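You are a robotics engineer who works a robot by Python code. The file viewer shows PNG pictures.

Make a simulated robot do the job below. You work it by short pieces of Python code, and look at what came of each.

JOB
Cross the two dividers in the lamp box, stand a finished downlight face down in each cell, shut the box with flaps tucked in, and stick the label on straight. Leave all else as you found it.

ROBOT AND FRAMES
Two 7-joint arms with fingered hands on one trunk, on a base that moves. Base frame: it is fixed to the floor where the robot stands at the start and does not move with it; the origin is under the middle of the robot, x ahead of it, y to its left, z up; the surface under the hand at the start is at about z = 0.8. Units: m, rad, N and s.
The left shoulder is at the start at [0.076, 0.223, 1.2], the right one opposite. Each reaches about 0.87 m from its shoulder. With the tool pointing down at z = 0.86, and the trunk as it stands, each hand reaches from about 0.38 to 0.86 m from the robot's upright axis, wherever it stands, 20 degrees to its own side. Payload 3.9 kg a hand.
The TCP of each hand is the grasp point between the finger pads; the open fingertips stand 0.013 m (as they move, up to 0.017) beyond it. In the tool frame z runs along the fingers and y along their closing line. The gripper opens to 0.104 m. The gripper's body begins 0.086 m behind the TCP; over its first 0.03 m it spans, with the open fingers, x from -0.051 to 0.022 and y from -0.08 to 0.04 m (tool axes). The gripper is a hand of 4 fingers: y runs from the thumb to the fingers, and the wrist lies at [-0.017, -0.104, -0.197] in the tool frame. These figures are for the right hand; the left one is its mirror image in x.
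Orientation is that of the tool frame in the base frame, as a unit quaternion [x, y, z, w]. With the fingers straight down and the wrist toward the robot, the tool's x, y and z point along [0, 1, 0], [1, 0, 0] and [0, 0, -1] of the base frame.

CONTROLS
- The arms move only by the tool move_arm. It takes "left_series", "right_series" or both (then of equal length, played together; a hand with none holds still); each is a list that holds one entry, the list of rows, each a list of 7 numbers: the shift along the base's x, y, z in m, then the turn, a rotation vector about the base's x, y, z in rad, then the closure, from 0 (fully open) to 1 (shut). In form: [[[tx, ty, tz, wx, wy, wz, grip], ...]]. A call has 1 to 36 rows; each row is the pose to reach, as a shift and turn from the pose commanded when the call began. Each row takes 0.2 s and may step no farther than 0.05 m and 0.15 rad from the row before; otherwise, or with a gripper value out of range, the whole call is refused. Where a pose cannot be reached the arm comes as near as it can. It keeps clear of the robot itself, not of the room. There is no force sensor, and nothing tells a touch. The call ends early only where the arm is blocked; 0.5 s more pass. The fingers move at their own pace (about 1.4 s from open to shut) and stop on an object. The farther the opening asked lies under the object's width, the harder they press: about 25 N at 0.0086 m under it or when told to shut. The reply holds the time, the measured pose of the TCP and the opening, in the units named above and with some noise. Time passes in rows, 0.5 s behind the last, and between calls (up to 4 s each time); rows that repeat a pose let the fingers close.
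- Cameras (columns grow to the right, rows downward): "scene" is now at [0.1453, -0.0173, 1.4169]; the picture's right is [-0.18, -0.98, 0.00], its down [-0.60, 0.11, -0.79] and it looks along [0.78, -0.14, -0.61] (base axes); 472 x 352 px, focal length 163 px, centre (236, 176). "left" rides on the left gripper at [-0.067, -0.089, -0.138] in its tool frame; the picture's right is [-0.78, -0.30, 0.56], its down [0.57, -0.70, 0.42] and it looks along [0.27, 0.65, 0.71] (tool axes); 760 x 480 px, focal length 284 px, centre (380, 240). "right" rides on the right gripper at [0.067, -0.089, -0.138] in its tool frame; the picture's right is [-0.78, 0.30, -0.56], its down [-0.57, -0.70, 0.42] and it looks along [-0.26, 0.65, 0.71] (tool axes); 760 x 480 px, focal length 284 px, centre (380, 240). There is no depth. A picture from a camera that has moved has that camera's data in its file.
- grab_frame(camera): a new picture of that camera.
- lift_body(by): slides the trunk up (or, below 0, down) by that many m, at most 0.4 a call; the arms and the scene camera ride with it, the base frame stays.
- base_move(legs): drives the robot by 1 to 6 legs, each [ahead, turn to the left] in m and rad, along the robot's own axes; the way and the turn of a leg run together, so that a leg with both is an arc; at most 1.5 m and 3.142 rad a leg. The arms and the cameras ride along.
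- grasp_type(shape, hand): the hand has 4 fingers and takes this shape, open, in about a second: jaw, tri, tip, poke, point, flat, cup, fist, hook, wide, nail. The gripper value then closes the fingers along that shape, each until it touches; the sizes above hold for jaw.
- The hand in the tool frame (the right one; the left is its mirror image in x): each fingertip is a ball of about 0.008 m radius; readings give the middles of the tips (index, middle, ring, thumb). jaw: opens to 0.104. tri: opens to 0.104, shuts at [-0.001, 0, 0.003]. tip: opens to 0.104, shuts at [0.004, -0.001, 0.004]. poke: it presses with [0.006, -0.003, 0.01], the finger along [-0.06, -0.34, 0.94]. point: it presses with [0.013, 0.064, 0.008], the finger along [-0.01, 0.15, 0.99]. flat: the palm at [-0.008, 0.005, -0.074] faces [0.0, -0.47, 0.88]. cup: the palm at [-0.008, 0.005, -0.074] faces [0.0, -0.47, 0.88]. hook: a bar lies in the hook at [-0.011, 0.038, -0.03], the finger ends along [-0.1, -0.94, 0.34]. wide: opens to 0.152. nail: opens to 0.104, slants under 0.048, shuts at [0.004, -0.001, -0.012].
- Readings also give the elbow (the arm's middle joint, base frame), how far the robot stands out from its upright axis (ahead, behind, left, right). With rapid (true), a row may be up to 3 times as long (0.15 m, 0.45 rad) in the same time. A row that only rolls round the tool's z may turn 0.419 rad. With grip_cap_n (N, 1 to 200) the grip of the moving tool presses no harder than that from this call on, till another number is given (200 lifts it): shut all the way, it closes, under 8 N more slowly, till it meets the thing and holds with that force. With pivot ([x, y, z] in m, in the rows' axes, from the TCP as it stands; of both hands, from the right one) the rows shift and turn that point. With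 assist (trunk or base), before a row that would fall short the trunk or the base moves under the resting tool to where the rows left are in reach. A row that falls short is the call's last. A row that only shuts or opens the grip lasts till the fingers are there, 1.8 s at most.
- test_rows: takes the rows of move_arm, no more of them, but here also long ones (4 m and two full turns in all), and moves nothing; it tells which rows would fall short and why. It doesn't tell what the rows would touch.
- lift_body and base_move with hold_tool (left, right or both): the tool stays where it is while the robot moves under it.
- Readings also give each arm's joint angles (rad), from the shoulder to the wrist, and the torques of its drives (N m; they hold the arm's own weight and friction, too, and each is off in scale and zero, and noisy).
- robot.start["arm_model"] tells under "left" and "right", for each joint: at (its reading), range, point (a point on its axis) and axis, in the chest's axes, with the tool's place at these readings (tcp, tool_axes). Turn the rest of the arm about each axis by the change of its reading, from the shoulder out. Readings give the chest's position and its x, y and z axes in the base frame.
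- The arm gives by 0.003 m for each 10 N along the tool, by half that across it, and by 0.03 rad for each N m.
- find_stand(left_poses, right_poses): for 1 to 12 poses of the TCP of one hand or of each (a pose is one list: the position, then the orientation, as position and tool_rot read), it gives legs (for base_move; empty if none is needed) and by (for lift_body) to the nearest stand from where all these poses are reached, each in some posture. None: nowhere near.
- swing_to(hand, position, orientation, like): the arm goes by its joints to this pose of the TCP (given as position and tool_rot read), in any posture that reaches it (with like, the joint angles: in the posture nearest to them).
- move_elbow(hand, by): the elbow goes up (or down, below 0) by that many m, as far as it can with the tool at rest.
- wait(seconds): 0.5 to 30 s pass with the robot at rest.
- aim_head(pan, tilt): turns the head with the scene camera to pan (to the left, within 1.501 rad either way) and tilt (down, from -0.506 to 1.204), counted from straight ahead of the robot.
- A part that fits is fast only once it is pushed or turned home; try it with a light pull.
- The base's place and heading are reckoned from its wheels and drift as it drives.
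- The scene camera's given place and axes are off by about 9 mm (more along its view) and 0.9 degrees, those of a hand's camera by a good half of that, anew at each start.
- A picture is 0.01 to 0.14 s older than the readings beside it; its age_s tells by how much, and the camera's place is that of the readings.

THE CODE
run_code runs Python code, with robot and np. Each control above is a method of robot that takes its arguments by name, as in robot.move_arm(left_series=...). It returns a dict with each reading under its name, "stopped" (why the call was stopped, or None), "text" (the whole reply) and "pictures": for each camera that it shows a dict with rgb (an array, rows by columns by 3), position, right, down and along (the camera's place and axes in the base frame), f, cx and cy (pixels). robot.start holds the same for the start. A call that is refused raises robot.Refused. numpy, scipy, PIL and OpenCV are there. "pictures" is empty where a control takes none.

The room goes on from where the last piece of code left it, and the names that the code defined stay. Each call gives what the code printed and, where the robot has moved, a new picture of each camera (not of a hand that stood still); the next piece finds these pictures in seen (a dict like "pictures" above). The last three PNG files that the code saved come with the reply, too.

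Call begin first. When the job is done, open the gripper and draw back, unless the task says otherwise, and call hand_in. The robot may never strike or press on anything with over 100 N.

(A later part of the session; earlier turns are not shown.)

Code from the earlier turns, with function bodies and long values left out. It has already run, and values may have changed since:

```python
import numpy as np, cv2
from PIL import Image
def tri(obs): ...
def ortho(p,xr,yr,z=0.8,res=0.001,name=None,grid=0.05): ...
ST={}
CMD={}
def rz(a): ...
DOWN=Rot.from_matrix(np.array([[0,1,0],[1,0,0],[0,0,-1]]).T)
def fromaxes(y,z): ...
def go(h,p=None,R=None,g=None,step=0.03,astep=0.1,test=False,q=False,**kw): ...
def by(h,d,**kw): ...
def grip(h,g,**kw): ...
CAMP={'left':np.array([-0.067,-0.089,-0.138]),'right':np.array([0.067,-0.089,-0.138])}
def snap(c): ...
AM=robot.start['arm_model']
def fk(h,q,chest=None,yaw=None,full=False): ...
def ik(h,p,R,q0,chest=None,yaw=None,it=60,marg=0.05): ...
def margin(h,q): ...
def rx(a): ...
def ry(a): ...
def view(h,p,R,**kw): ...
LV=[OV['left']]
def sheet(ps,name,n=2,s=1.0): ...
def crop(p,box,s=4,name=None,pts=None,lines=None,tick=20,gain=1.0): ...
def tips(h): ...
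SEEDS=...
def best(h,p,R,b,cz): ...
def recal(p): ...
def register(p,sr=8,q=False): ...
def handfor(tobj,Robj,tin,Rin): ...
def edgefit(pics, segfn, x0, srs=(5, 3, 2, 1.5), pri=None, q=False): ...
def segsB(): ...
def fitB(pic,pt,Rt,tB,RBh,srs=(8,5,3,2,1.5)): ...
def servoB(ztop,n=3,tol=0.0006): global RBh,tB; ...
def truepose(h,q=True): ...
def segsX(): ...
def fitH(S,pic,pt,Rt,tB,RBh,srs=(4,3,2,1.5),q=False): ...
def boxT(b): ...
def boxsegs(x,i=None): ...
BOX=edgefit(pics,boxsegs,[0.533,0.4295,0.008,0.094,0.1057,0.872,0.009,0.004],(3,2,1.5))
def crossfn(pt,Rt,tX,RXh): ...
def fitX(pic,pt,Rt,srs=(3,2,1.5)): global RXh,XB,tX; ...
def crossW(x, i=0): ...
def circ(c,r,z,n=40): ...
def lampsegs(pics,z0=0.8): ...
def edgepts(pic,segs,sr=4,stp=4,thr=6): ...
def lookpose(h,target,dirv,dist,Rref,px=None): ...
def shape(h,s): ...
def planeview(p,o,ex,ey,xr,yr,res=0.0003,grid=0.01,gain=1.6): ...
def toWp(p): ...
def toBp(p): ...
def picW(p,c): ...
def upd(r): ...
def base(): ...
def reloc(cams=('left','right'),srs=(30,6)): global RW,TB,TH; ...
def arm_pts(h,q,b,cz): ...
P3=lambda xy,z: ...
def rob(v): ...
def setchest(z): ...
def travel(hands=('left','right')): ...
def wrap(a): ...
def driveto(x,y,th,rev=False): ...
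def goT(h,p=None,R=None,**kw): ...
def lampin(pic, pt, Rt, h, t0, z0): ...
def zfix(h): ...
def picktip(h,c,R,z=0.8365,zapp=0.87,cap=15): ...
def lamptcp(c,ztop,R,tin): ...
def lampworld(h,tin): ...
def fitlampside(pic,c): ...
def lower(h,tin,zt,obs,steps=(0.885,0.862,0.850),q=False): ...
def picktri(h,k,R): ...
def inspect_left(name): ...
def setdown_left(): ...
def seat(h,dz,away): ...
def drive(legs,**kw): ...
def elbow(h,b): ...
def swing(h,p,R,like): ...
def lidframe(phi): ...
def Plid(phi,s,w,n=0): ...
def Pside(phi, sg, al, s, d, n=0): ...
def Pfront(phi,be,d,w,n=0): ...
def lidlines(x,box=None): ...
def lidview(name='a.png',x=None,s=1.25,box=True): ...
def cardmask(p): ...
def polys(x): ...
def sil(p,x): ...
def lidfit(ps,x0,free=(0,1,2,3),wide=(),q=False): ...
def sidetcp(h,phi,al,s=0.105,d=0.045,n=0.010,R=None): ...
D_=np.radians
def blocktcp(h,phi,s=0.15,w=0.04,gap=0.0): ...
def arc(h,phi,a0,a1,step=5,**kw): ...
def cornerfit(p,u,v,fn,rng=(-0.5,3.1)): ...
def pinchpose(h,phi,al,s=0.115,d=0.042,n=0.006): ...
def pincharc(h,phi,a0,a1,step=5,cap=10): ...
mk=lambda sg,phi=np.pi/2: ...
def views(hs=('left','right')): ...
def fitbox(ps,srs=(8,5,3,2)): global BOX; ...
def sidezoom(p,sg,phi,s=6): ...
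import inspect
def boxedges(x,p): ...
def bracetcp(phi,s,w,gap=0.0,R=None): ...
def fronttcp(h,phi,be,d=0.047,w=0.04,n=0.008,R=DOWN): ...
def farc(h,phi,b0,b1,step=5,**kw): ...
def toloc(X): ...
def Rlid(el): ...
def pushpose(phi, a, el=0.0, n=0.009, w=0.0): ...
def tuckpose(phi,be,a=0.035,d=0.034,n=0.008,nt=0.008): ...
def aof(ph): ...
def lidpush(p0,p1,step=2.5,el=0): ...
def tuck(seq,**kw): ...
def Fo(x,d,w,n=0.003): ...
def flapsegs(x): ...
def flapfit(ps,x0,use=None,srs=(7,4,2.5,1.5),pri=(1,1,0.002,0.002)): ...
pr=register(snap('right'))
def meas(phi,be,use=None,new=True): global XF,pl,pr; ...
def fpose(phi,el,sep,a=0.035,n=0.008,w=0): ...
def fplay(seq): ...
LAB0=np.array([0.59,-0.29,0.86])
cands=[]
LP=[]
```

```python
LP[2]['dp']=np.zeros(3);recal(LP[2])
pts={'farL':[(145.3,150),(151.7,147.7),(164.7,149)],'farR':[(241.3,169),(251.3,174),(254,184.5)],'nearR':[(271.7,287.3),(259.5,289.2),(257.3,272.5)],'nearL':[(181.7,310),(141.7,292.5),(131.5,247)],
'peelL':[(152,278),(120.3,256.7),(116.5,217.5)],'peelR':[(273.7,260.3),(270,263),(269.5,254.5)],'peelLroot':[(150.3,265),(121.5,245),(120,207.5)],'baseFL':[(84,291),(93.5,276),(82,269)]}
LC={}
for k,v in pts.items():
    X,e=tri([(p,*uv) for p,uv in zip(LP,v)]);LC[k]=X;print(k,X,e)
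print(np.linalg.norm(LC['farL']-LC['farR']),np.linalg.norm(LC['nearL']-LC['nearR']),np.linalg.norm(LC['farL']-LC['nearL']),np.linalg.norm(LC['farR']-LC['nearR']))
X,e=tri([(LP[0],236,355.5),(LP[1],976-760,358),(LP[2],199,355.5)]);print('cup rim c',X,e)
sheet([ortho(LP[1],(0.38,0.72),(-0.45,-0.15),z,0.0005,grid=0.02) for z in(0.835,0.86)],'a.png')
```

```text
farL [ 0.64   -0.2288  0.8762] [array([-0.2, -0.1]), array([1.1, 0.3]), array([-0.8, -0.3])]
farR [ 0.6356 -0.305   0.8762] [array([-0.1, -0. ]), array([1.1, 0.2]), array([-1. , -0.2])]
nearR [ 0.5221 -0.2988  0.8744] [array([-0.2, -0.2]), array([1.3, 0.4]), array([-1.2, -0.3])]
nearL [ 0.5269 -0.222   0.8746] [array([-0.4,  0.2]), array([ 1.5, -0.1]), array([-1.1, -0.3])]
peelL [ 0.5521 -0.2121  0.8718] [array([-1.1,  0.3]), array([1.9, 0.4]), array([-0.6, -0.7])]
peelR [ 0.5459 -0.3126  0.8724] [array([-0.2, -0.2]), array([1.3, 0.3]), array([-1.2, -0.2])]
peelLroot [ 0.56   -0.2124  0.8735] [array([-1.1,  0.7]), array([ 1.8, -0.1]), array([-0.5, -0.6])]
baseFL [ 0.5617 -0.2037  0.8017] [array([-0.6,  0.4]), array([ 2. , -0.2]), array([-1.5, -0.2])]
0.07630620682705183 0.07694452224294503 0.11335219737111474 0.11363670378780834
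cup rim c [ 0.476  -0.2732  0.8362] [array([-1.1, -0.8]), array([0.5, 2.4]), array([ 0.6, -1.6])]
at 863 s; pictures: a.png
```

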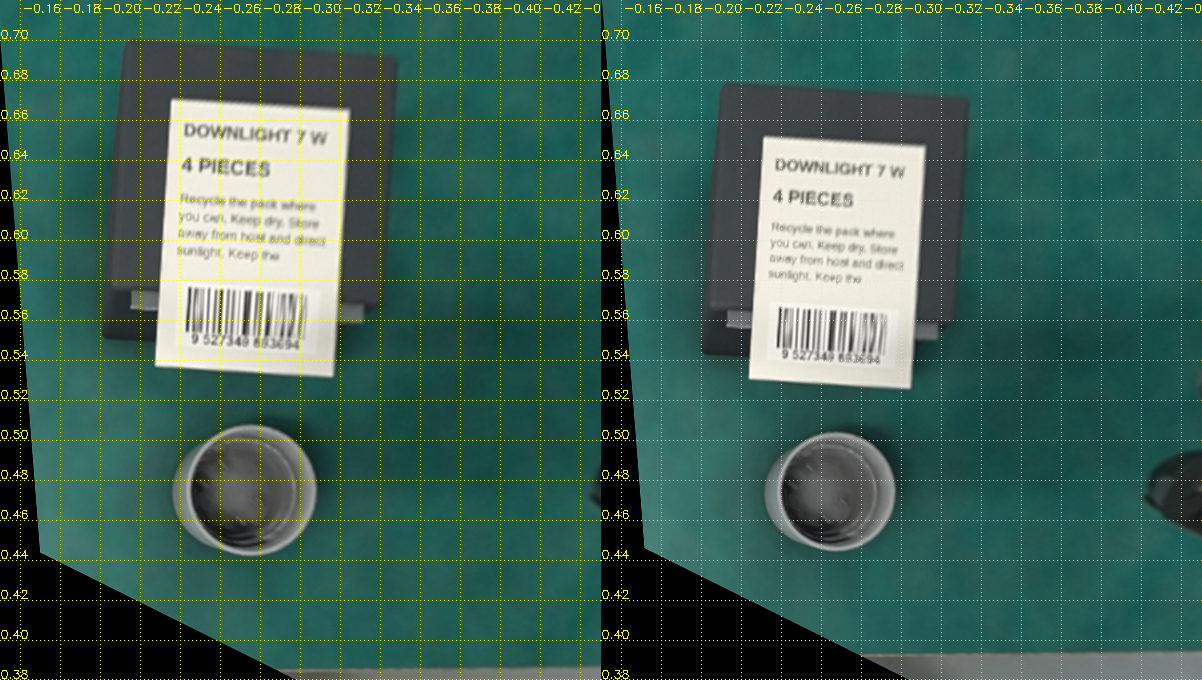

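```python
am=robot.start['arm_model']['right'];print({k:(v if k!='joints' else [(j['range']) for j in v]) for k,v in am.items()} if isinstance(am,dict) else am)
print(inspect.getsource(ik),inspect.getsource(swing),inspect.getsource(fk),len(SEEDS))
def Rup(yaw,tilt,roll=0):
    z=np.array([np.cos(tilt),0,-np.sin(tilt)]);y=np.array([-np.sin(tilt),0,-np.cos(tilt)])
    return rz(yaw)*fromaxes(y,z)*rz(roll)
for p,R in[((0.536,-0.26,0.875),Rup(-0.06,D_(20))),((0.49,0.43,0.905),Rup(-0.02,D_(25))),((0.49,0.1,1.0),Rup(-0.02,D_(25)))]:
    print(best('right',p,R,base(),ST['chest position'][2]))
print(ST['right_joint angles'])
```

```text
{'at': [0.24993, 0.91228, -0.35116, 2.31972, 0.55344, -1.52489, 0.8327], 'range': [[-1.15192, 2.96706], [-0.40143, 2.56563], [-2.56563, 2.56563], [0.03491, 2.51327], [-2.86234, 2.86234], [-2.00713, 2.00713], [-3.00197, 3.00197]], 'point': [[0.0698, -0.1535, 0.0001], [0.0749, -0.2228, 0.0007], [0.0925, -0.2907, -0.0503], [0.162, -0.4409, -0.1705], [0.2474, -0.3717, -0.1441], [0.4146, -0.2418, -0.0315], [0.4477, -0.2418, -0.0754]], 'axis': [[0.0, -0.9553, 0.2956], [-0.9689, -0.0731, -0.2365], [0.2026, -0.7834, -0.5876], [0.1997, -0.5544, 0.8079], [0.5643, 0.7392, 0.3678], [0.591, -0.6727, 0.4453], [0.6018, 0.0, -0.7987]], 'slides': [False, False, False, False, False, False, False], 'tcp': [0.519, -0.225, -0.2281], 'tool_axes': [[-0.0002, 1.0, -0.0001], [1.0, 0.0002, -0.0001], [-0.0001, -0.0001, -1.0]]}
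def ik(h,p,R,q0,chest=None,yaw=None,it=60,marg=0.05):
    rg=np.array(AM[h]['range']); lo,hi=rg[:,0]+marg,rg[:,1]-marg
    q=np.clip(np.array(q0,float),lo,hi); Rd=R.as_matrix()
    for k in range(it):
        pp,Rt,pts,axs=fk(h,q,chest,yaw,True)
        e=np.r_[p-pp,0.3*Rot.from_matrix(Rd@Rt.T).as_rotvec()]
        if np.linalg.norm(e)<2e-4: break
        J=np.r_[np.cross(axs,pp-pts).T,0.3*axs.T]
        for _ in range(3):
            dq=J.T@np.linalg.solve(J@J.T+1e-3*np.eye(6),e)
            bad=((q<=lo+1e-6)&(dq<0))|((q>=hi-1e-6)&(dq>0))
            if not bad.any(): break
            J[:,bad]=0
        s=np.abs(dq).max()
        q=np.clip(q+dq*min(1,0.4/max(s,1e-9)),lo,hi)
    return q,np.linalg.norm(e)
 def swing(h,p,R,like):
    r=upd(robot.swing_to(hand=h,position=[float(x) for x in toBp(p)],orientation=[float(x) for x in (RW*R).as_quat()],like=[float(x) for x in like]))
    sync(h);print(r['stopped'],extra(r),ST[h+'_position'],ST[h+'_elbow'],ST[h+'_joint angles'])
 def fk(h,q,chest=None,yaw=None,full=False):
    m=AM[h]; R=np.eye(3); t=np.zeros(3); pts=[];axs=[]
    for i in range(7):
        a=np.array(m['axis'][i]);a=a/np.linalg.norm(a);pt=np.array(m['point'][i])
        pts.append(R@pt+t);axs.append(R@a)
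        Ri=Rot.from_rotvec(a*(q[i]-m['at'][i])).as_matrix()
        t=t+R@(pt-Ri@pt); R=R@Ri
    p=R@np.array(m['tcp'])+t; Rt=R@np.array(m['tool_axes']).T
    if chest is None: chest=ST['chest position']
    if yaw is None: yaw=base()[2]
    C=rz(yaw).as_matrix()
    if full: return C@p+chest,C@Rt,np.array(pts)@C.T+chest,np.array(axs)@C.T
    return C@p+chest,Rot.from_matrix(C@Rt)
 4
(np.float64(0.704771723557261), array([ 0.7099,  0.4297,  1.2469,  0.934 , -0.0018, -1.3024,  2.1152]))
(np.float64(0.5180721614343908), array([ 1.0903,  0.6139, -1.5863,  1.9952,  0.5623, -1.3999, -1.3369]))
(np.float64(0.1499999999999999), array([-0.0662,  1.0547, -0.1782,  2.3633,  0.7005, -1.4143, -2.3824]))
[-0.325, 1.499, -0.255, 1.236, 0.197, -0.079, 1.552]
at 863 s; pictures: none, as the robot has not moved
```

```python
rng=np.random.default_rng(0)
rgR=np.array(AM['right']['range'])
def sols(h,p,R,b=None,cz=None,n=60):
    b=base() if b is None else b;cz=ST['chest position'][2] if cz is None else cz
    rg=np.array(AM[h]['range']);out=[]
    for i in range(n):
        q0=rg[:,0]+(rg[:,1]-rg[:,0])*rng.uniform(0.1,0.9,7)
        q,e=ik(h,np.array(p,float),R,q0,np.array([b[0],b[1],cz]),b[2],it=50,marg=0.1)
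        if e<1e-3:
            pts=fk(h,q,np.array([b[0],b[1],cz]),b[2],True)[2];out.append((margin(h,q).min(),q,pts[3],pts[5]))
    return sorted(out,key=lambda s:-s[0])
for b in [base(),(0.0,0.2,0.0),(-0.03,0.427,-0.5),(0,0.3,-0.5)]:
  for yaw in(-0.06,-0.4):
    S=[s for s in sols('right',(0.536,-0.26,0.875),Rup(yaw,D_(20)),b,n=40) if s[1][6]<0 and s[1][5]<0]
    print(np.round(b,2),yaw,[(round(s[0],2),s[1].round(2).tolist(),s[2].round(2).tolist()) for s in S[:2]])
```

```text
[-0.03  0.43 -0.  ] -0.06 []
[-0.03  0.43 -0.  ] -0.4 [(np.float64(0.45), [0.3, 1.41, -0.82, 1.31, 1.2, -0.5, -2.55], [0.11, -0.07, 1.2]), (np.float64(0.19), [0.09, 1.08, -0.18, 1.27, 0.94, -0.8, -2.81], [0.09, -0.05, 1.11])]
[0.  0.2 0. ] -0.06 [(np.float64(0.61), [0.88, 1.67, -1.78, 1.9, 0.23, -0.32, -1.51], [0.15, -0.3, 1.28]), (np.float64(0.59), [0.68, 1.66, -1.55, 1.92, 0.32, -0.36, -1.64], [0.14, -0.31, 1.27])]
[0.  0.2 0. ] -0.4 [(np.float64(0.6), [-0.15, 0.78, -0.19, 1.91, 0.32, -1.14, -2.32], [0.06, -0.22, 1.04]), (np.float64(0.59), [-0.14, 0.85, -0.22, 1.92, 0.34, -1.11, -2.27], [0.06, -0.24, 1.06])]
[-0.03  0.43 -0.5 ] -0.06 []
[-0.03  0.43 -0.5 ] -0.4 []
[ 0.   0.3 -0.5] -0.06 [(np.float64(0.47), [1.42, 0.9, -2.1, 1.39, 1.33, -0.21, -2.47], [0.12, -0.19, 1.26]), (np.float64(0.39), [1.47, 0.88, -2.17, 1.39, 1.33, -0.16, -2.42], [0.13, -0.18, 1.27])]
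[ 0.   0.3 -0.5] -0.4 [(np.float64(0.91), [1.03, 0.9, -1.49, 1.41, 0.81, -0.68, -2.1], [0.08, -0.19, 1.18]), (np.float64(0.89), [1.02, 0.9, -1.46, 1.41, 0.81, -0.69, -2.11], [0.08, -0.19, 1.18])]
at 863 s; pictures: none, as the robot has not moved
```

```python
def track(h,poses,q0,b,cz):
    q=np.array(q0);out=[]
    for p,R in poses:
        q,e=ik(h,np.array(p,float),R,q,np.array([b[0],b[1],cz]),b[2],it=60,marg=0.2)
        pts=fk(h,q,np.array([b[0],b[1],cz]),b[2],True)[2];out.append((round(e,4),round(margin(h,q).min(),2),q.round(2).tolist(),pts[3].round(2).tolist()))
    return out
for b in [(-0.03,0.22,0.0),(-0.06,0.25,0.0),(-0.06,0.30,-0.2)]:
  cz=1.25
  poses=[((0.536,-0.26,0.875),Rup(-0.06,D_(20)))]+[((0.50,y,0.96),Rup(-0.04,D_(22))) for y in np.linspace(-0.26,0.43,8)]+[((0.495,0.43,0.905),Rup(-0.02,D_(25)))]
  S=[s for s in sols('right',*poses[0],b,cz,n=50) if s[1][6]<0 and s[1][5]<0]
  print(b,[(round(s[0],2),s[1].round(2).tolist(),s[2].round(2).tolist()) for s in S[:3]])
  if S:
    for o in track('right',poses,S[0][1],b,cz)[::3]: print('   ',o)
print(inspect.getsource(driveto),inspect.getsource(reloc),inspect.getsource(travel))
```

```text
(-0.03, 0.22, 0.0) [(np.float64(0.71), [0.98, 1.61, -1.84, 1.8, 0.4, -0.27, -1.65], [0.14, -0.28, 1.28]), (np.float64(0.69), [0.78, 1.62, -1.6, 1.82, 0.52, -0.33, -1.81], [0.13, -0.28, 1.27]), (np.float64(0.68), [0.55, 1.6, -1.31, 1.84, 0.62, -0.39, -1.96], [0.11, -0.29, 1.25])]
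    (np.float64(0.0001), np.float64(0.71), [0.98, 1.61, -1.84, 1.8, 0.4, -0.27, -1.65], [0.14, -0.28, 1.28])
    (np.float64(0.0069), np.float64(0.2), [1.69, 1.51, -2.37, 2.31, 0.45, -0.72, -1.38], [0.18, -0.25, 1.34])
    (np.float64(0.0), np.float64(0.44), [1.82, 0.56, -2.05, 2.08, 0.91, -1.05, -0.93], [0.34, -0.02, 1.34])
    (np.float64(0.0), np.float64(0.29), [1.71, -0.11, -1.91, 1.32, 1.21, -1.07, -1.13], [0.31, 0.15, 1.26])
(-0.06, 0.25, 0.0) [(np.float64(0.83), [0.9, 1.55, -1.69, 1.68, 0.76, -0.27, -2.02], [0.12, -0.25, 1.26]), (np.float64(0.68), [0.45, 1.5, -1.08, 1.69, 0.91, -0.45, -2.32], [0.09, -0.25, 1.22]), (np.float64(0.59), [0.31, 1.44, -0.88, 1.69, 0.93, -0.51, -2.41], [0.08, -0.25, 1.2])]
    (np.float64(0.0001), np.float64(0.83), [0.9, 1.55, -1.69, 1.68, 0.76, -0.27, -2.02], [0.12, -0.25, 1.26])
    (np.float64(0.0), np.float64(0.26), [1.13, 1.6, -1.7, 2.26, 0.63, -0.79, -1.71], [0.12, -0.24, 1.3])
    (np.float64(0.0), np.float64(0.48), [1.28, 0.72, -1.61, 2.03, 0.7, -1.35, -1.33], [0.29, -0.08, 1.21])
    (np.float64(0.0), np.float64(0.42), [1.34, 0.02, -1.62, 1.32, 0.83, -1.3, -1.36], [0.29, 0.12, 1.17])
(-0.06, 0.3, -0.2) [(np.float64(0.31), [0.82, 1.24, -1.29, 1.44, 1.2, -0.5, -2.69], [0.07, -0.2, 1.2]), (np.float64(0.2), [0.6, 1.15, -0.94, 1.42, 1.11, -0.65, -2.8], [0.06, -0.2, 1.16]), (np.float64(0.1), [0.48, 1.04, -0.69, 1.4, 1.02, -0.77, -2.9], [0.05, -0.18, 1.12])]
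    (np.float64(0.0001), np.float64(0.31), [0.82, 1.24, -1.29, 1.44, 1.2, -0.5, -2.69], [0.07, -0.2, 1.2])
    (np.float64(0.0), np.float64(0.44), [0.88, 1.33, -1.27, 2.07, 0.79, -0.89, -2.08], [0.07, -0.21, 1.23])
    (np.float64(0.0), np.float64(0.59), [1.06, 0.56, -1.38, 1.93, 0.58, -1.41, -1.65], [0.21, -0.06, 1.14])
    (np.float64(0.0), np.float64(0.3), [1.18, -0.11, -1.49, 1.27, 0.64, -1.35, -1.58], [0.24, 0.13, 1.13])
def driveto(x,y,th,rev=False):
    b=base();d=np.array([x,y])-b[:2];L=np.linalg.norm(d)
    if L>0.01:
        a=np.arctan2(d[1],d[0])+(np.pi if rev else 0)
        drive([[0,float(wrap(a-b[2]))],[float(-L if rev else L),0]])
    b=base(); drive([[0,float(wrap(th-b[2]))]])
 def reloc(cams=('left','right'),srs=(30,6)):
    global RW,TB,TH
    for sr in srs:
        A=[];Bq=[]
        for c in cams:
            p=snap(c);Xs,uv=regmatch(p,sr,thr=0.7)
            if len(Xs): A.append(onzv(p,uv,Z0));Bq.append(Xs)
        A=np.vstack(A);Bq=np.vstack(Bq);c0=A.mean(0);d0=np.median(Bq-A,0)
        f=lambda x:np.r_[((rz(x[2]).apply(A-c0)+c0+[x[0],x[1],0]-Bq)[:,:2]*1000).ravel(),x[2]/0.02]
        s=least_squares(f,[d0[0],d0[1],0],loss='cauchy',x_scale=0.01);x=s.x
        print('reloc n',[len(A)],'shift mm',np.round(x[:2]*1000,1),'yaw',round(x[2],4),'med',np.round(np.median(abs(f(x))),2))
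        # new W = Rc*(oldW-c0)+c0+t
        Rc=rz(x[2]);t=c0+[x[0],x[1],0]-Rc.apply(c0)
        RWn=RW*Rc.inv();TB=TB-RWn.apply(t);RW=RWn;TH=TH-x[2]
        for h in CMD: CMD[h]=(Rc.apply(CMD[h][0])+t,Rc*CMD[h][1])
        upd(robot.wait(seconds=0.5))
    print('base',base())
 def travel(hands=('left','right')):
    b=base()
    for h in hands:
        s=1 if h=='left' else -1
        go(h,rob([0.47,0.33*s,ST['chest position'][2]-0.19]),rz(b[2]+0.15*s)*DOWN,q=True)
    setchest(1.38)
at 863 s; pictures: none, as the robot has not moved
```

```python
by('right',[0,0,0.09])
travel()
driveto(-0.06,0.25,0.0,rev=True)
print(base())
setchest(1.25)
for h in('left','right'): print(h,ST[h+'_position'])
```

```text
right pos [ 0.4502 -0.339   1.0454] err mm [-0.7 -3.3 -0.2] roterr [-0.023  0.038  0.01 ] w 0.0104 t 863.9
None base [-0.0597  0.2559  1.3862] [0.529, 0.235, 0.548, 0.581]
None base [-0.0626  0.2526  0.0242] [0.526, 0.235, 0.549, 0.58]
[-0.0626  0.2526  0.0242]
left [0.4007 0.594  1.0564]
right [ 0.4182 -0.069   1.055 ]
at 883 s; pictures: scene, right, left
```

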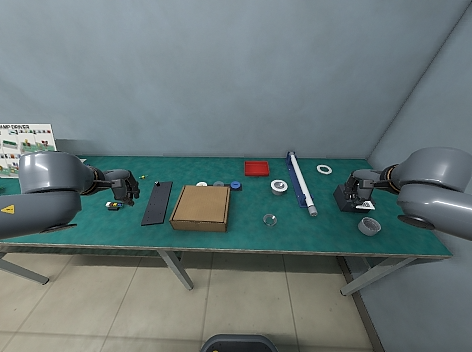

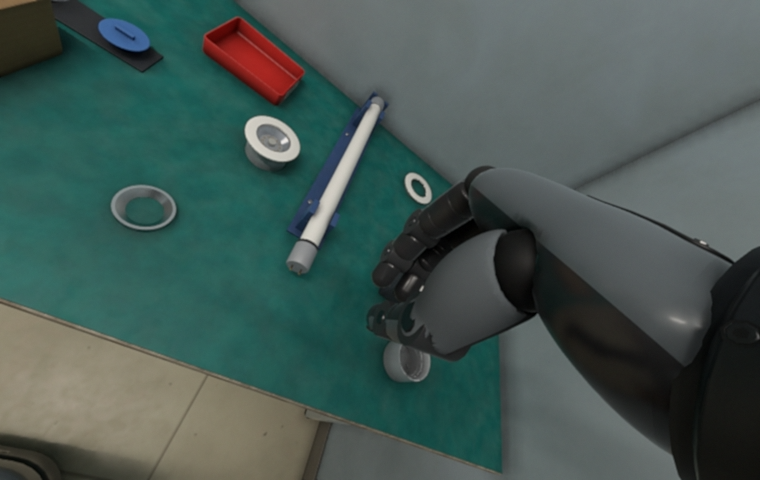

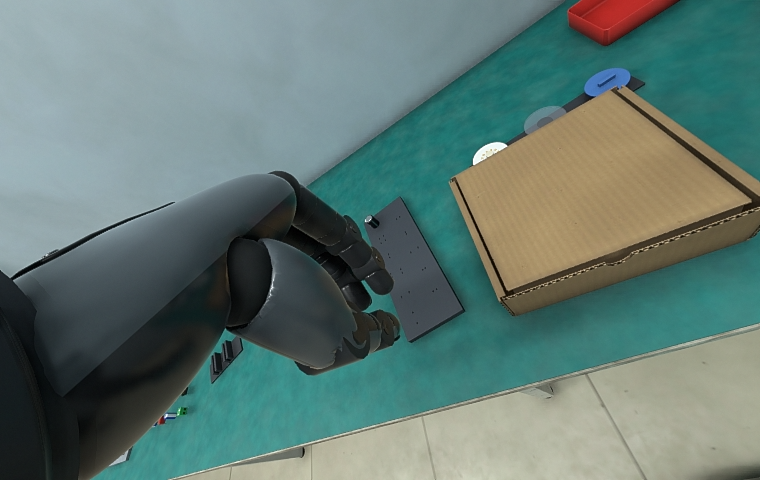

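```python
reloc()
pl=register(snap('left'));B0=BOX.copy();fitbox([pl]);BOX=B0
Rp=Rup(-0.06,D_(20))
pre=np.array([0.47,-0.15,1.0])
S=[s for s in sols('right',pre,Rp,n=50) if s[1][6]<0 and s[1][5]<0]
print([(round(s[0],2),s[1].round(2).tolist(),s[2].round(2).tolist()) for s in S[:4]])
print(ST['right_joint angles'],ST['right_elbow'])
```

```text
reloc n [137] shift mm [-3.  -0.1] yaw -0.0016 med 0.21
reloc n [136] shift mm [0. 0.] yaw 0.0002 med 0.18
base [-0.0655  0.2534  0.0229]
reg n 16 dp mm [ 0.5 -1.7 -0.4] med 0.12
edgefit n 264 med 0.05 inl 0.98
BOX [ 0.5369  0.4316 -0.0184]
[(np.float64(0.27), [-0.46, 2.12, -0.17, 2.24, 0.73, -0.44, -1.7], [0.06, -0.22, 1.38]), (np.float64(0.27), [-0.17, 0.76, 0.1, 2.25, 0.6, -1.43, -2.72], [-0.0, -0.17, 1.04]), (np.float64(0.26), [-0.18, 0.82, 0.09, 2.25, 0.63, -1.4, -2.68], [-0.01, -0.18, 1.05]), (np.float64(0.26), [-0.22, 0.98, 0.06, 2.26, 0.7, -1.3, -2.57], [-0.01, -0.21, 1.09])]
[-0.672, 1.787, 0.49, 2.412, 0.997, -0.977, 1.143] [ 0.0183 -0.2484  1.3143]
at 884 s; pictures: scene
```

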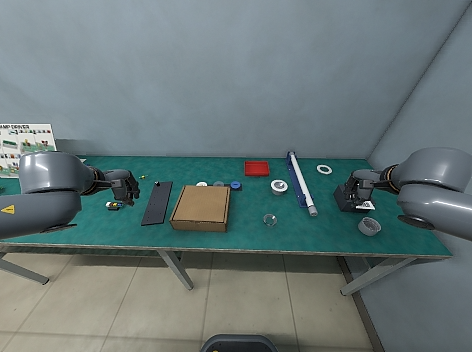

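```python
goT('right',np.array([0.51,-0.13,1.05]),DOWN,g=0.8)
q=np.array(ST['right_joint angles']);print(q)
q2=q.copy();q2[6]-=np.pi
p2,R2=fk('right',q2);print(p2,np.round(R2.as_matrix().T,2))
qq,e=ik('right',p2,Rp,q2);print(qq,e)
swing('right',p2,Rp,qq)
```

```text
[-0.728  2.175  0.403  1.981  1.368 -0.503  0.887]
[ 0.5638 -0.1651  1.0937] [[-0.   -1.    0.  ]
 [-0.28 -0.   -0.96]
 [ 0.96 -0.01 -0.28]]
[-0.7275  2.2379  0.4285  1.9497  1.5067 -0.5678 -2.2748] 9.46657769203369e-05
None  [ 0.5645 -0.1645  1.0921] [ 0.0993 -0.1954  1.4   ] [-0.698, 2.241, 0.396, 1.955, 1.51, -0.562, -2.272]
at 890 s; pictures: scene, right
```

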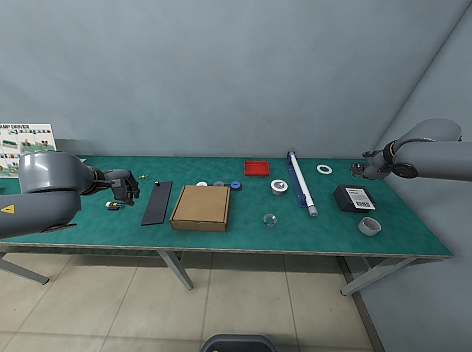

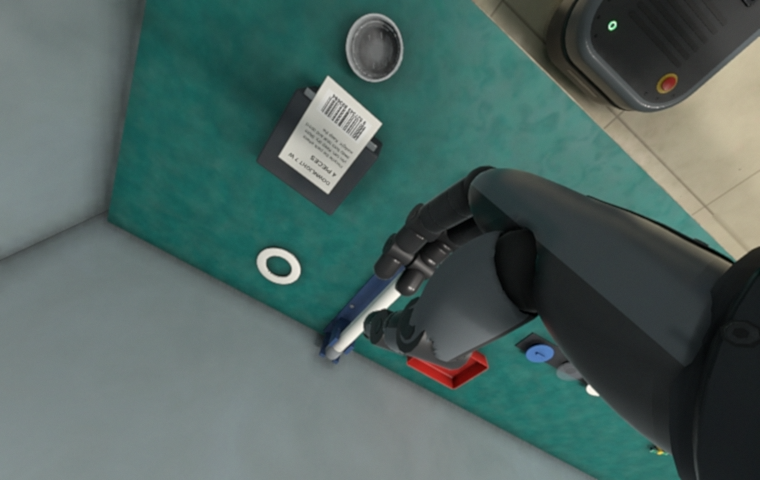

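```python
PH=np.array([0.54,0.10,1.03])
goT('right',PH,Rp,g=0.82)
LV=lookpose('left',PH+[-0.05,0,0],(0.0,-1,-0.1),0.33,rz(-0.5)*ry(-0.8)*DOWN,(560,240))
print(LV[0],LV[0]+LV[1].apply(CAMP['left']))
goT('left',*LV,astep=0.08)
upd(robot.wait(seconds=0.5))
pl=snap('left');print(ST['right_fingertips'],ST['right_joint angles'])
im=planeview(pl,ST['right_position']+[0,0.02,0],[1,0,0],[0,0,-1],(-0.2,0.05),(-0.12,0.08),0.0003,0.02,gain=1.8)
Image.fromarray(im).save('a.png')
```

```text
right hand would fall short: row 9, 10 (row 9: joint 1, 2 at its end (1 is at the shoulder); short by 0.017 m and 0.0 rad; another posture of the arm reaches the last pose; with assist the robot looks for a place from which the rows are in reach)
Traceback (most recent call last):
  File "code143", line 2, in <module>
    goT('right',PH,Rp,g=0.82)
    ~~~^^^^^^^^^^^^^^^^^^^^^^
  File "code58", line 6, in goT
    print(t); raise Short()
              ^^^^^^^^^^^^^
Short
at 890 s; pictures: scene
```

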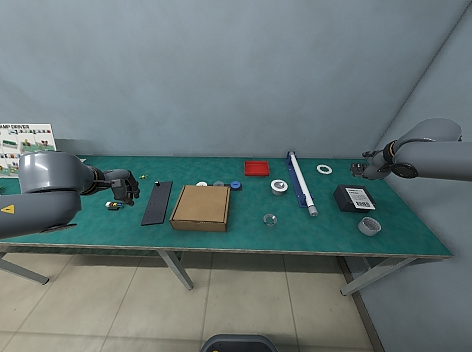

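```python
elbow('right',-0.14)
print(ST['right_joint angles'],ST['right_elbow'])
print(go('right',PH,Rp,test=True))
```

```text
right hand out of reach, approached as far as the arm can: row 1 [ 0.0892 -0.22    1.3618] [-1.183, 2.108, 0.946, 1.923, 1.384, -0.709, -2.297]
[-1.183, 2.108, 0.946, 1.923, 1.384, -0.709, -2.297] [ 0.0892 -0.22    1.3618]
right hand would fall short: row 9, 10 (row 9: joint 1, 2 at its end (1 is at the shoulder); short by 0.017 m and 0.0 rad; another posture of the arm reaches the last pose; with assist the robot looks for a place from which the rows are in reach)
at 891 s; pictures: scene
```

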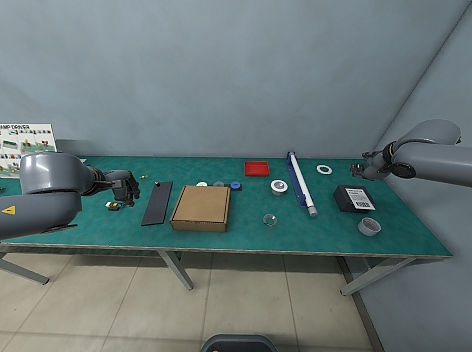

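```python
PH=np.array([0.55,0.05,1.04])
S=[s for s in sols('right',PH,Rp,n=60) if s[1][6]<0 and s[1][5]<0 and s[1][0]>0.2]
print([(round(s[0],2),s[1].round(2).tolist(),s[2].round(2).tolist()) for s in S[:5]])
q0=np.array(ST['right_joint angles']);q1=S[0][1]
for t in np.linspace(0,1,7):
    p,Rt,pts,_=fk('right',q0+(q1-q0)*t,None,None,True);print(p.round(2),pts[3].round(2),pts[5].round(2))
```

```text
[(np.float64(0.36), [0.55, 0.94, -0.66, 2.15, 0.6, -1.52, -2.07], [0.17, -0.17, 1.11]), (np.float64(0.34), [0.72, 1.13, -0.87, 2.18, 0.72, -1.38, -1.91], [0.18, -0.2, 1.18]), (np.float64(0.33), [0.78, 1.18, -0.95, 2.18, 0.75, -1.34, -1.87], [0.18, -0.2, 1.19]), (np.float64(0.32), [0.93, 1.26, -1.12, 2.2, 0.79, -1.25, -1.8], [0.19, -0.2, 1.23]), (np.float64(0.31), [1.1, 1.31, -1.31, 2.21, 0.82, -1.18, -1.73], [0.19, -0.2, 1.26])]
[ 0.56 -0.17  1.09] [ 0.09 -0.22  1.36] [ 0.41 -0.14  1.26]
[ 0.52 -0.26  1.11] [ 0.04 -0.24  1.35] [ 0.38 -0.2   1.27]
[ 0.49 -0.31  1.1 ] [ 0.01 -0.26  1.3 ] [ 0.36 -0.22  1.26]
[ 0.48 -0.29  1.05] [ 0.01 -0.26  1.24] [ 0.36 -0.21  1.22]
[ 0.5  -0.22  1.02] [ 0.04 -0.25  1.18] [ 0.38 -0.15  1.19]
[ 0.53 -0.1   1.01] [ 0.1  -0.22  1.13] [ 0.4  -0.05  1.18]
[0.55 0.05 1.04] [ 0.17 -0.17  1.11] [0.4  0.07 1.21]
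at 891 s; pictures: none, as the robot has not moved
```

```python
swing('right',PH,Rp,S[2][1])
CMD['right']=(PH,Rp)
LV=lookpose('left',PH+[-0.05,0,0],(0.0,-1,-0.1),0.35,rz(-0.5)*ry(-0.8)*DOWN,(560,240))
print(LV[0],LV[0]+LV[1].apply(CAMP['left']))
goT('left',*LV,astep=0.08)
upd(robot.wait(seconds=0.5))
pl=snap('left');print(ST['right_fingertips'],ST['right_joint angles'])
im=planeview(pl,ST['right_position']+[0,0.02,0],[1,0,0],[0,0,-1],(-0.2,0.05),(-0.12,0.08),0.0003,0.02,gain=1.8)
Image.fromarray(im).save('a.png')
```

```text
None  [0.549  0.0491 1.04  ] [ 0.1851 -0.2003  1.1924] [0.777, 1.187, -0.937, 2.19, 0.752, -1.344, -1.869]
[0.6008 0.2539 1.0597] [0.5    0.3983 1.0748]
[[0.0081, 0.0187, 0.004], [-0.011, 0.0183, 0.0041], [-0.0309, 0.0187, -0.0002], [-0.0001, -0.0188, 0.0036]] [0.778, 1.187, -0.937, 2.19, 0.754, -1.344, -1.869]
at 901 s; pictures: scene, right, left, a.png
```

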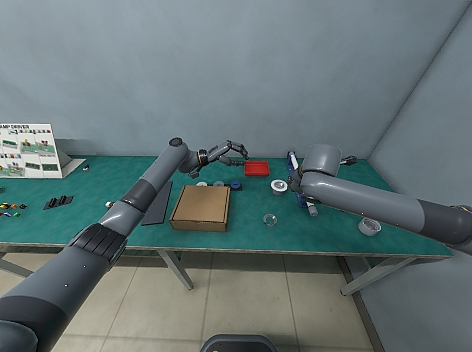

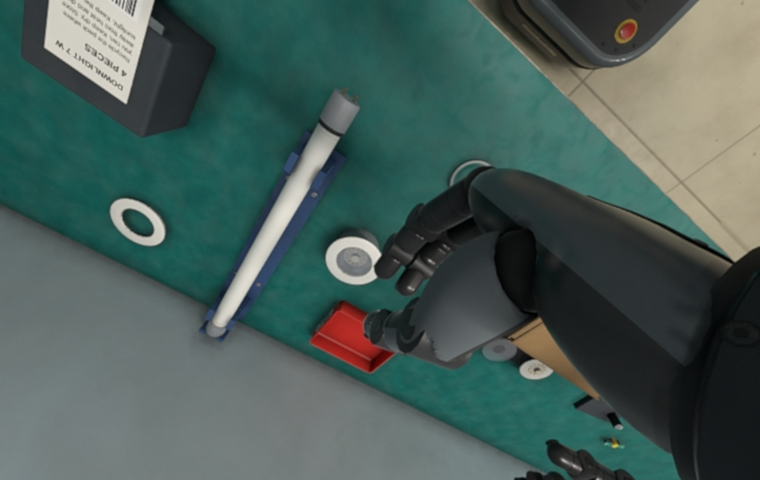

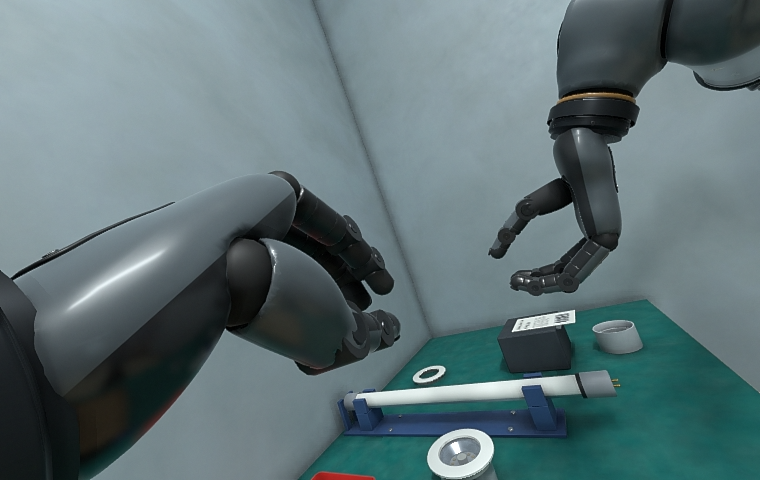

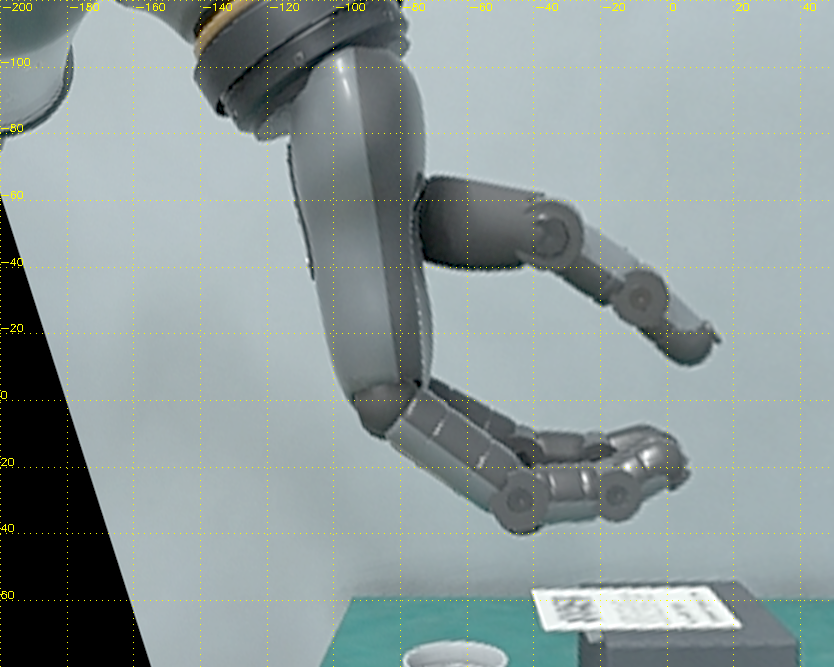

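```python
ims=[]
shape('right','tri')
for g in(0.86,1.0):
    grip('right',g);upd(robot.wait(seconds=0.5))
    pl=snap('left');print(ST['right_fingertips'],ST['right_width'])
    ims.append(planeview(pl,ST['right_position']+[0,0.0,0],[1,0,0],[0,0,-1],(-0.14,0.04),(-0.09,0.07),0.00025,0.02,gain=1.8))
sheet(ims,'a.png')
```

```text
right pos [0.5497 0.05   1.0408] err mm [-0.3 -0.   0.8] roterr [ 0.004 -0.002 -0.001] w 0.0164 t 903.8
[[0.0084, 0.0148, 0.0037], [-0.0105, 0.0151, 0.0041], [-0.0302, -0.0073, -0.054], [0.0001, -0.0164, 0.0037]] 0.0137
right pos [0.5497 0.05   1.0408] err mm [-0.3 -0.   0.8] roterr [ 0.004 -0.002 -0.001] w 0.0 t 905.4
[[0.0071, 0.0061, 0.0045], [-0.011, 0.0031, 0.0029], [-0.0291, -0.0072, -0.0599], [0.0007, -0.0014, 0.002]] 0.0
at 906 s; pictures: scene, right, a.png
```

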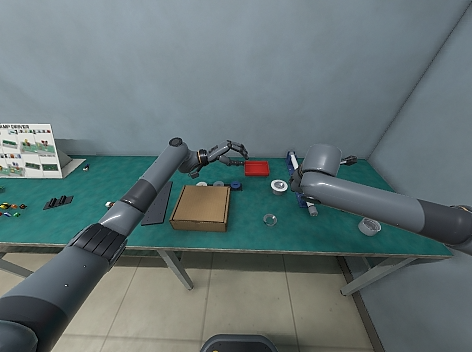

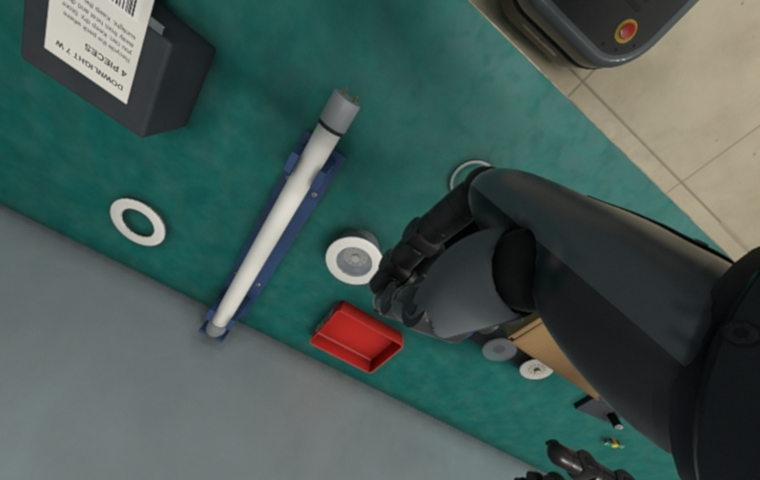

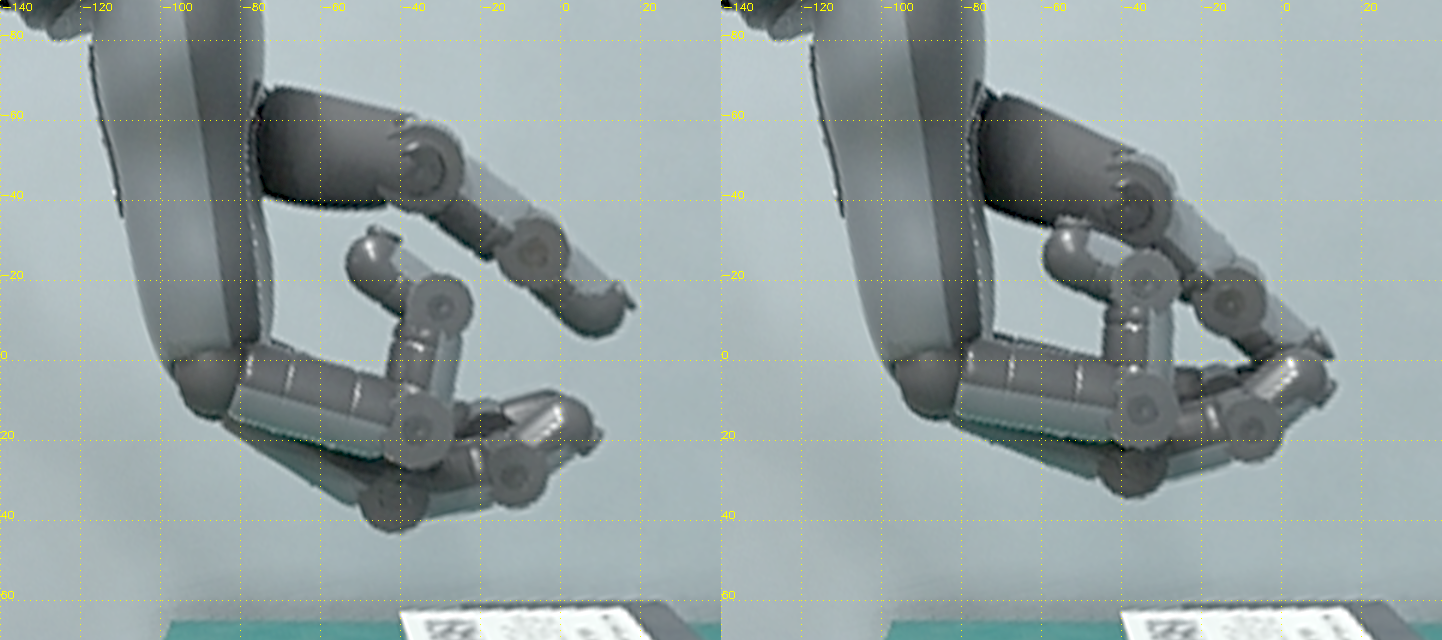

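```python
grip('right',0.85)
Rp=Rup(-0.06,D_(26))
goT('right',np.array([0.52,-0.245,0.97]),Rp)
for dist in(0.38,0.44,0.5):
    LV=lookpose('left',(0.51,-0.25,0.87),(0.05,-1,-0.22),dist,rz(-0.9)*ry(-0.8)*DOWN,(540,240))
    t=go('left',*LV,test=True);print(LV[0],LV[0]+LV[1].apply(CAMP['left']),t[:150])
    if t.startswith('every'): break
print(ST['right_joint angles'],ST['right_elbow'])
```

```text
right pos [0.5497 0.05   1.0408] err mm [-0.3 -0.   0.8] roterr [ 0.004 -0.002 -0.001] w 0.0151 t 906.9
[ 0.5922 -0.0221  0.9254] [0.4915 0.1207 0.9516] left hand would fall short: row 9, 10, 11 (row 9: the arm is stretched; short by 0.025 m and 0.017 rad; the last pose is in reach with the trunk moved
[0.5892 0.0364 0.9383] [0.4885 0.1792 0.9644] left hand would fall short: row 9 (row 9: the arm is stretched; short by 0.016 m and 0.017 rad; the last pose is in reach with the trunk moved by -0.0
[0.5863 0.0949 0.9511] [0.4856 0.2377 0.9773] every row is in reach
[0.422, 1.744, -0.855, 1.911, 1.302, -0.677, -2.519] [ 0.0706 -0.2499  1.2914]
at 910 s; pictures: scene, right
```

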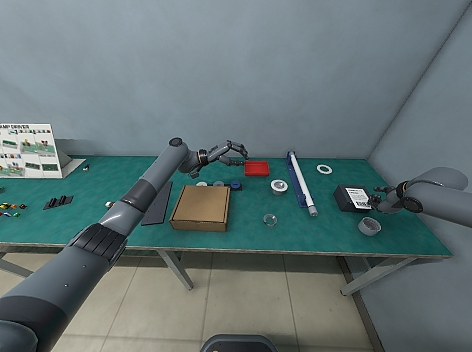

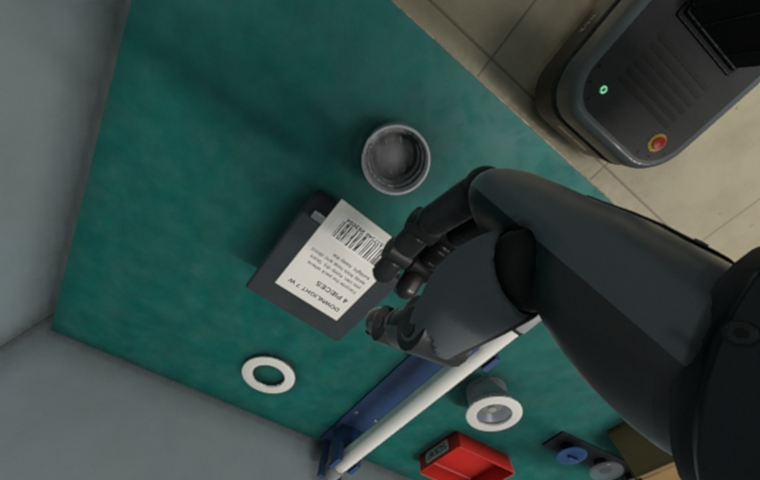

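```python
goT('left',*LV,astep=0.08)
A=[view('right',np.array(p),Rp) for p in[(0.49,-0.20,0.93),(0.56,-0.185,0.935)]]
LW_,LH_=0.0765,0.1135
def labT(x):
    R=rz(x[3])*ry(x[4])*rx(x[5]);return lambda P:R.apply(P)+x[:3]
LCOR=np.array([[1,1,0],[1,-1,0],[-1,-1,0],[-1,1,0]])*[LH_/2,LW_/2,0]
def labsegs(x,i=None):
    C=labT(x)(LCOR);return np.array([[C[k]*0.95+C[(k+1)%4]*0.05,C[k]*0.05+C[(k+1)%4]*0.95] for k in range(4)])
c=np.mean([LC[k] for k in('farL','farR','nearL','nearR')],0)
XL=edgefit(A,labsegs,np.r_[c,-0.06,0,0],(8,5,3,2));print(XL,c);print(labT(XL)(LCOR))
sheet([crop(p,(150,40,470,400),2.5,lines=labsegs(XL)) for p in A],'a.png')
```

```text
edgefit n 198 med 0.23 inl 0.83
[ 0.58   -0.2647  0.8766 -0.0624 -0.0045  0.0004] [ 0.5812 -0.2637  0.8754]
[[ 0.639  -0.23    0.8769]
 [ 0.6343 -0.3064  0.8768]
 [ 0.521  -0.2993  0.8763]
 [ 0.5258 -0.223   0.8763]]
at 915 s; pictures: scene, right, left, a.png
```

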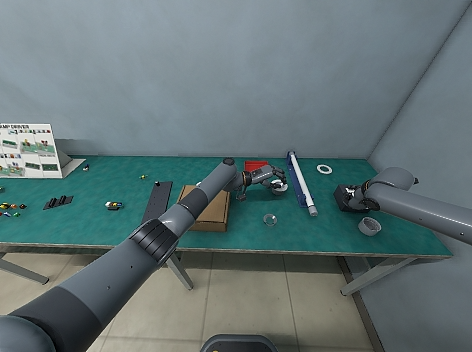

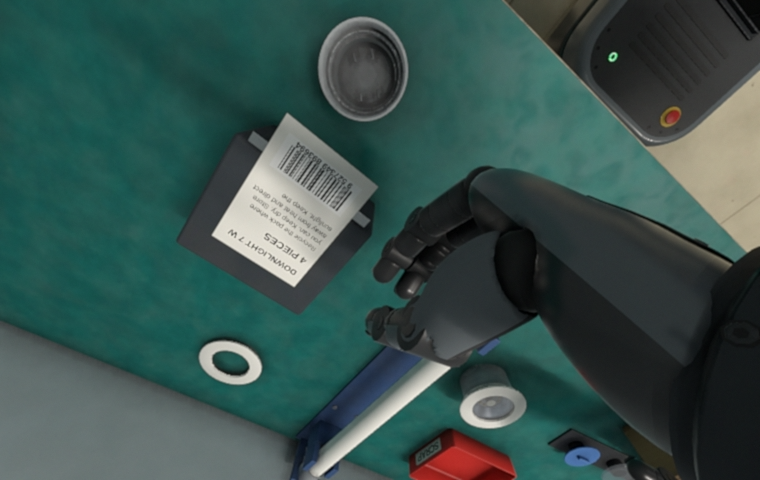

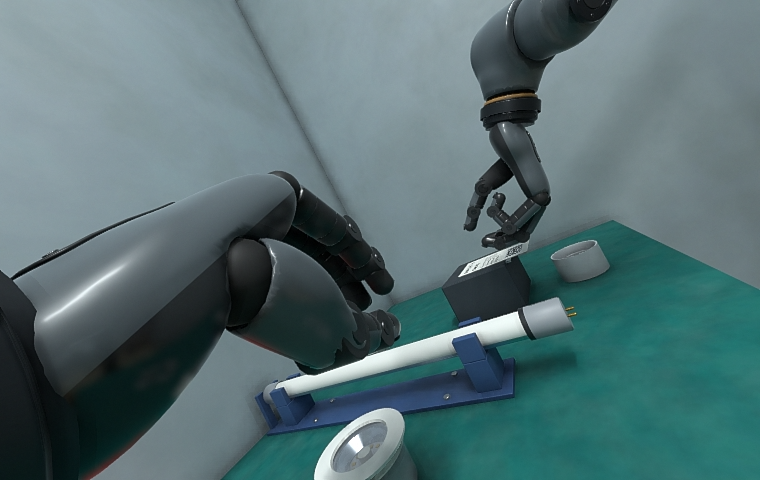

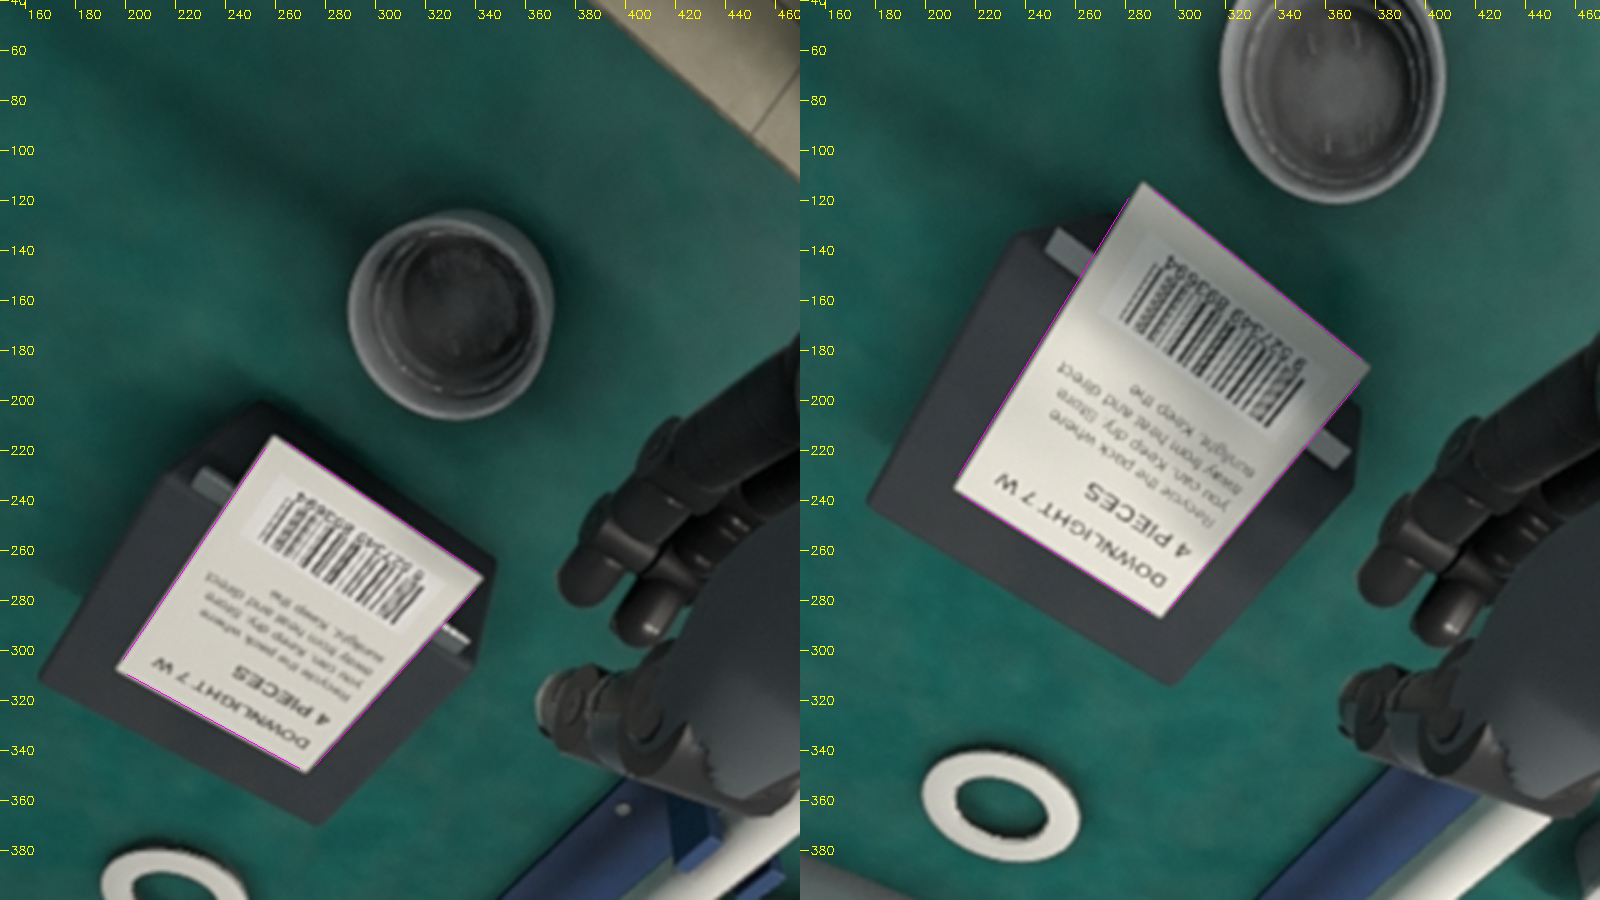

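```python
Rp=Rup(XL[3],D_(26));ax=rz(XL[3]).apply([1,0,0])
MID=labT(XL)(np.array([-LH_/2+0.015,0.012,0]));MID[2]=0.8765+0.003
PG=MID-Rp.apply([0,0,0.004])
goT('right',PG-0.032*ax+[0,0,0.05],Rp)
goT('right',PG-0.032*ax+[0,0,0.015],Rp,step=0.008)
goT('right',PG-0.032*ax,Rp,step=0.004)
upd(robot.wait(seconds=0.5));print(ST['right_position'],PG-0.032*ax,tips('right'),ST['right_joint angles'])
def side(name='a.png'):
    global pl,pr
    pl=snap('left');pr=snap('right')
    sheet([planeview(pl,[0.53,-0.24,0.876],[1,0,0],[0,0,-1],(-0.12,0.13),(-0.09,0.08),0.0003,0.02,gain=1.6),crop(pr,(200,150,480,440),2.5,gain=1.4)],name)
side()
```

```text
[ 0.5046 -0.2482  0.8812] [ 0.5036 -0.2479  0.8813] [[ 0.5011 -0.2556  0.8659]
 [ 0.5032 -0.2371  0.8664]
 [ 0.4611 -0.2158  0.9115]
 [ 0.5151 -0.248   0.895 ]] [0.312, 1.592, -0.923, 1.817, 1.058, -0.559, -2.412]
at 919 s; pictures: scene, right, a.png
```

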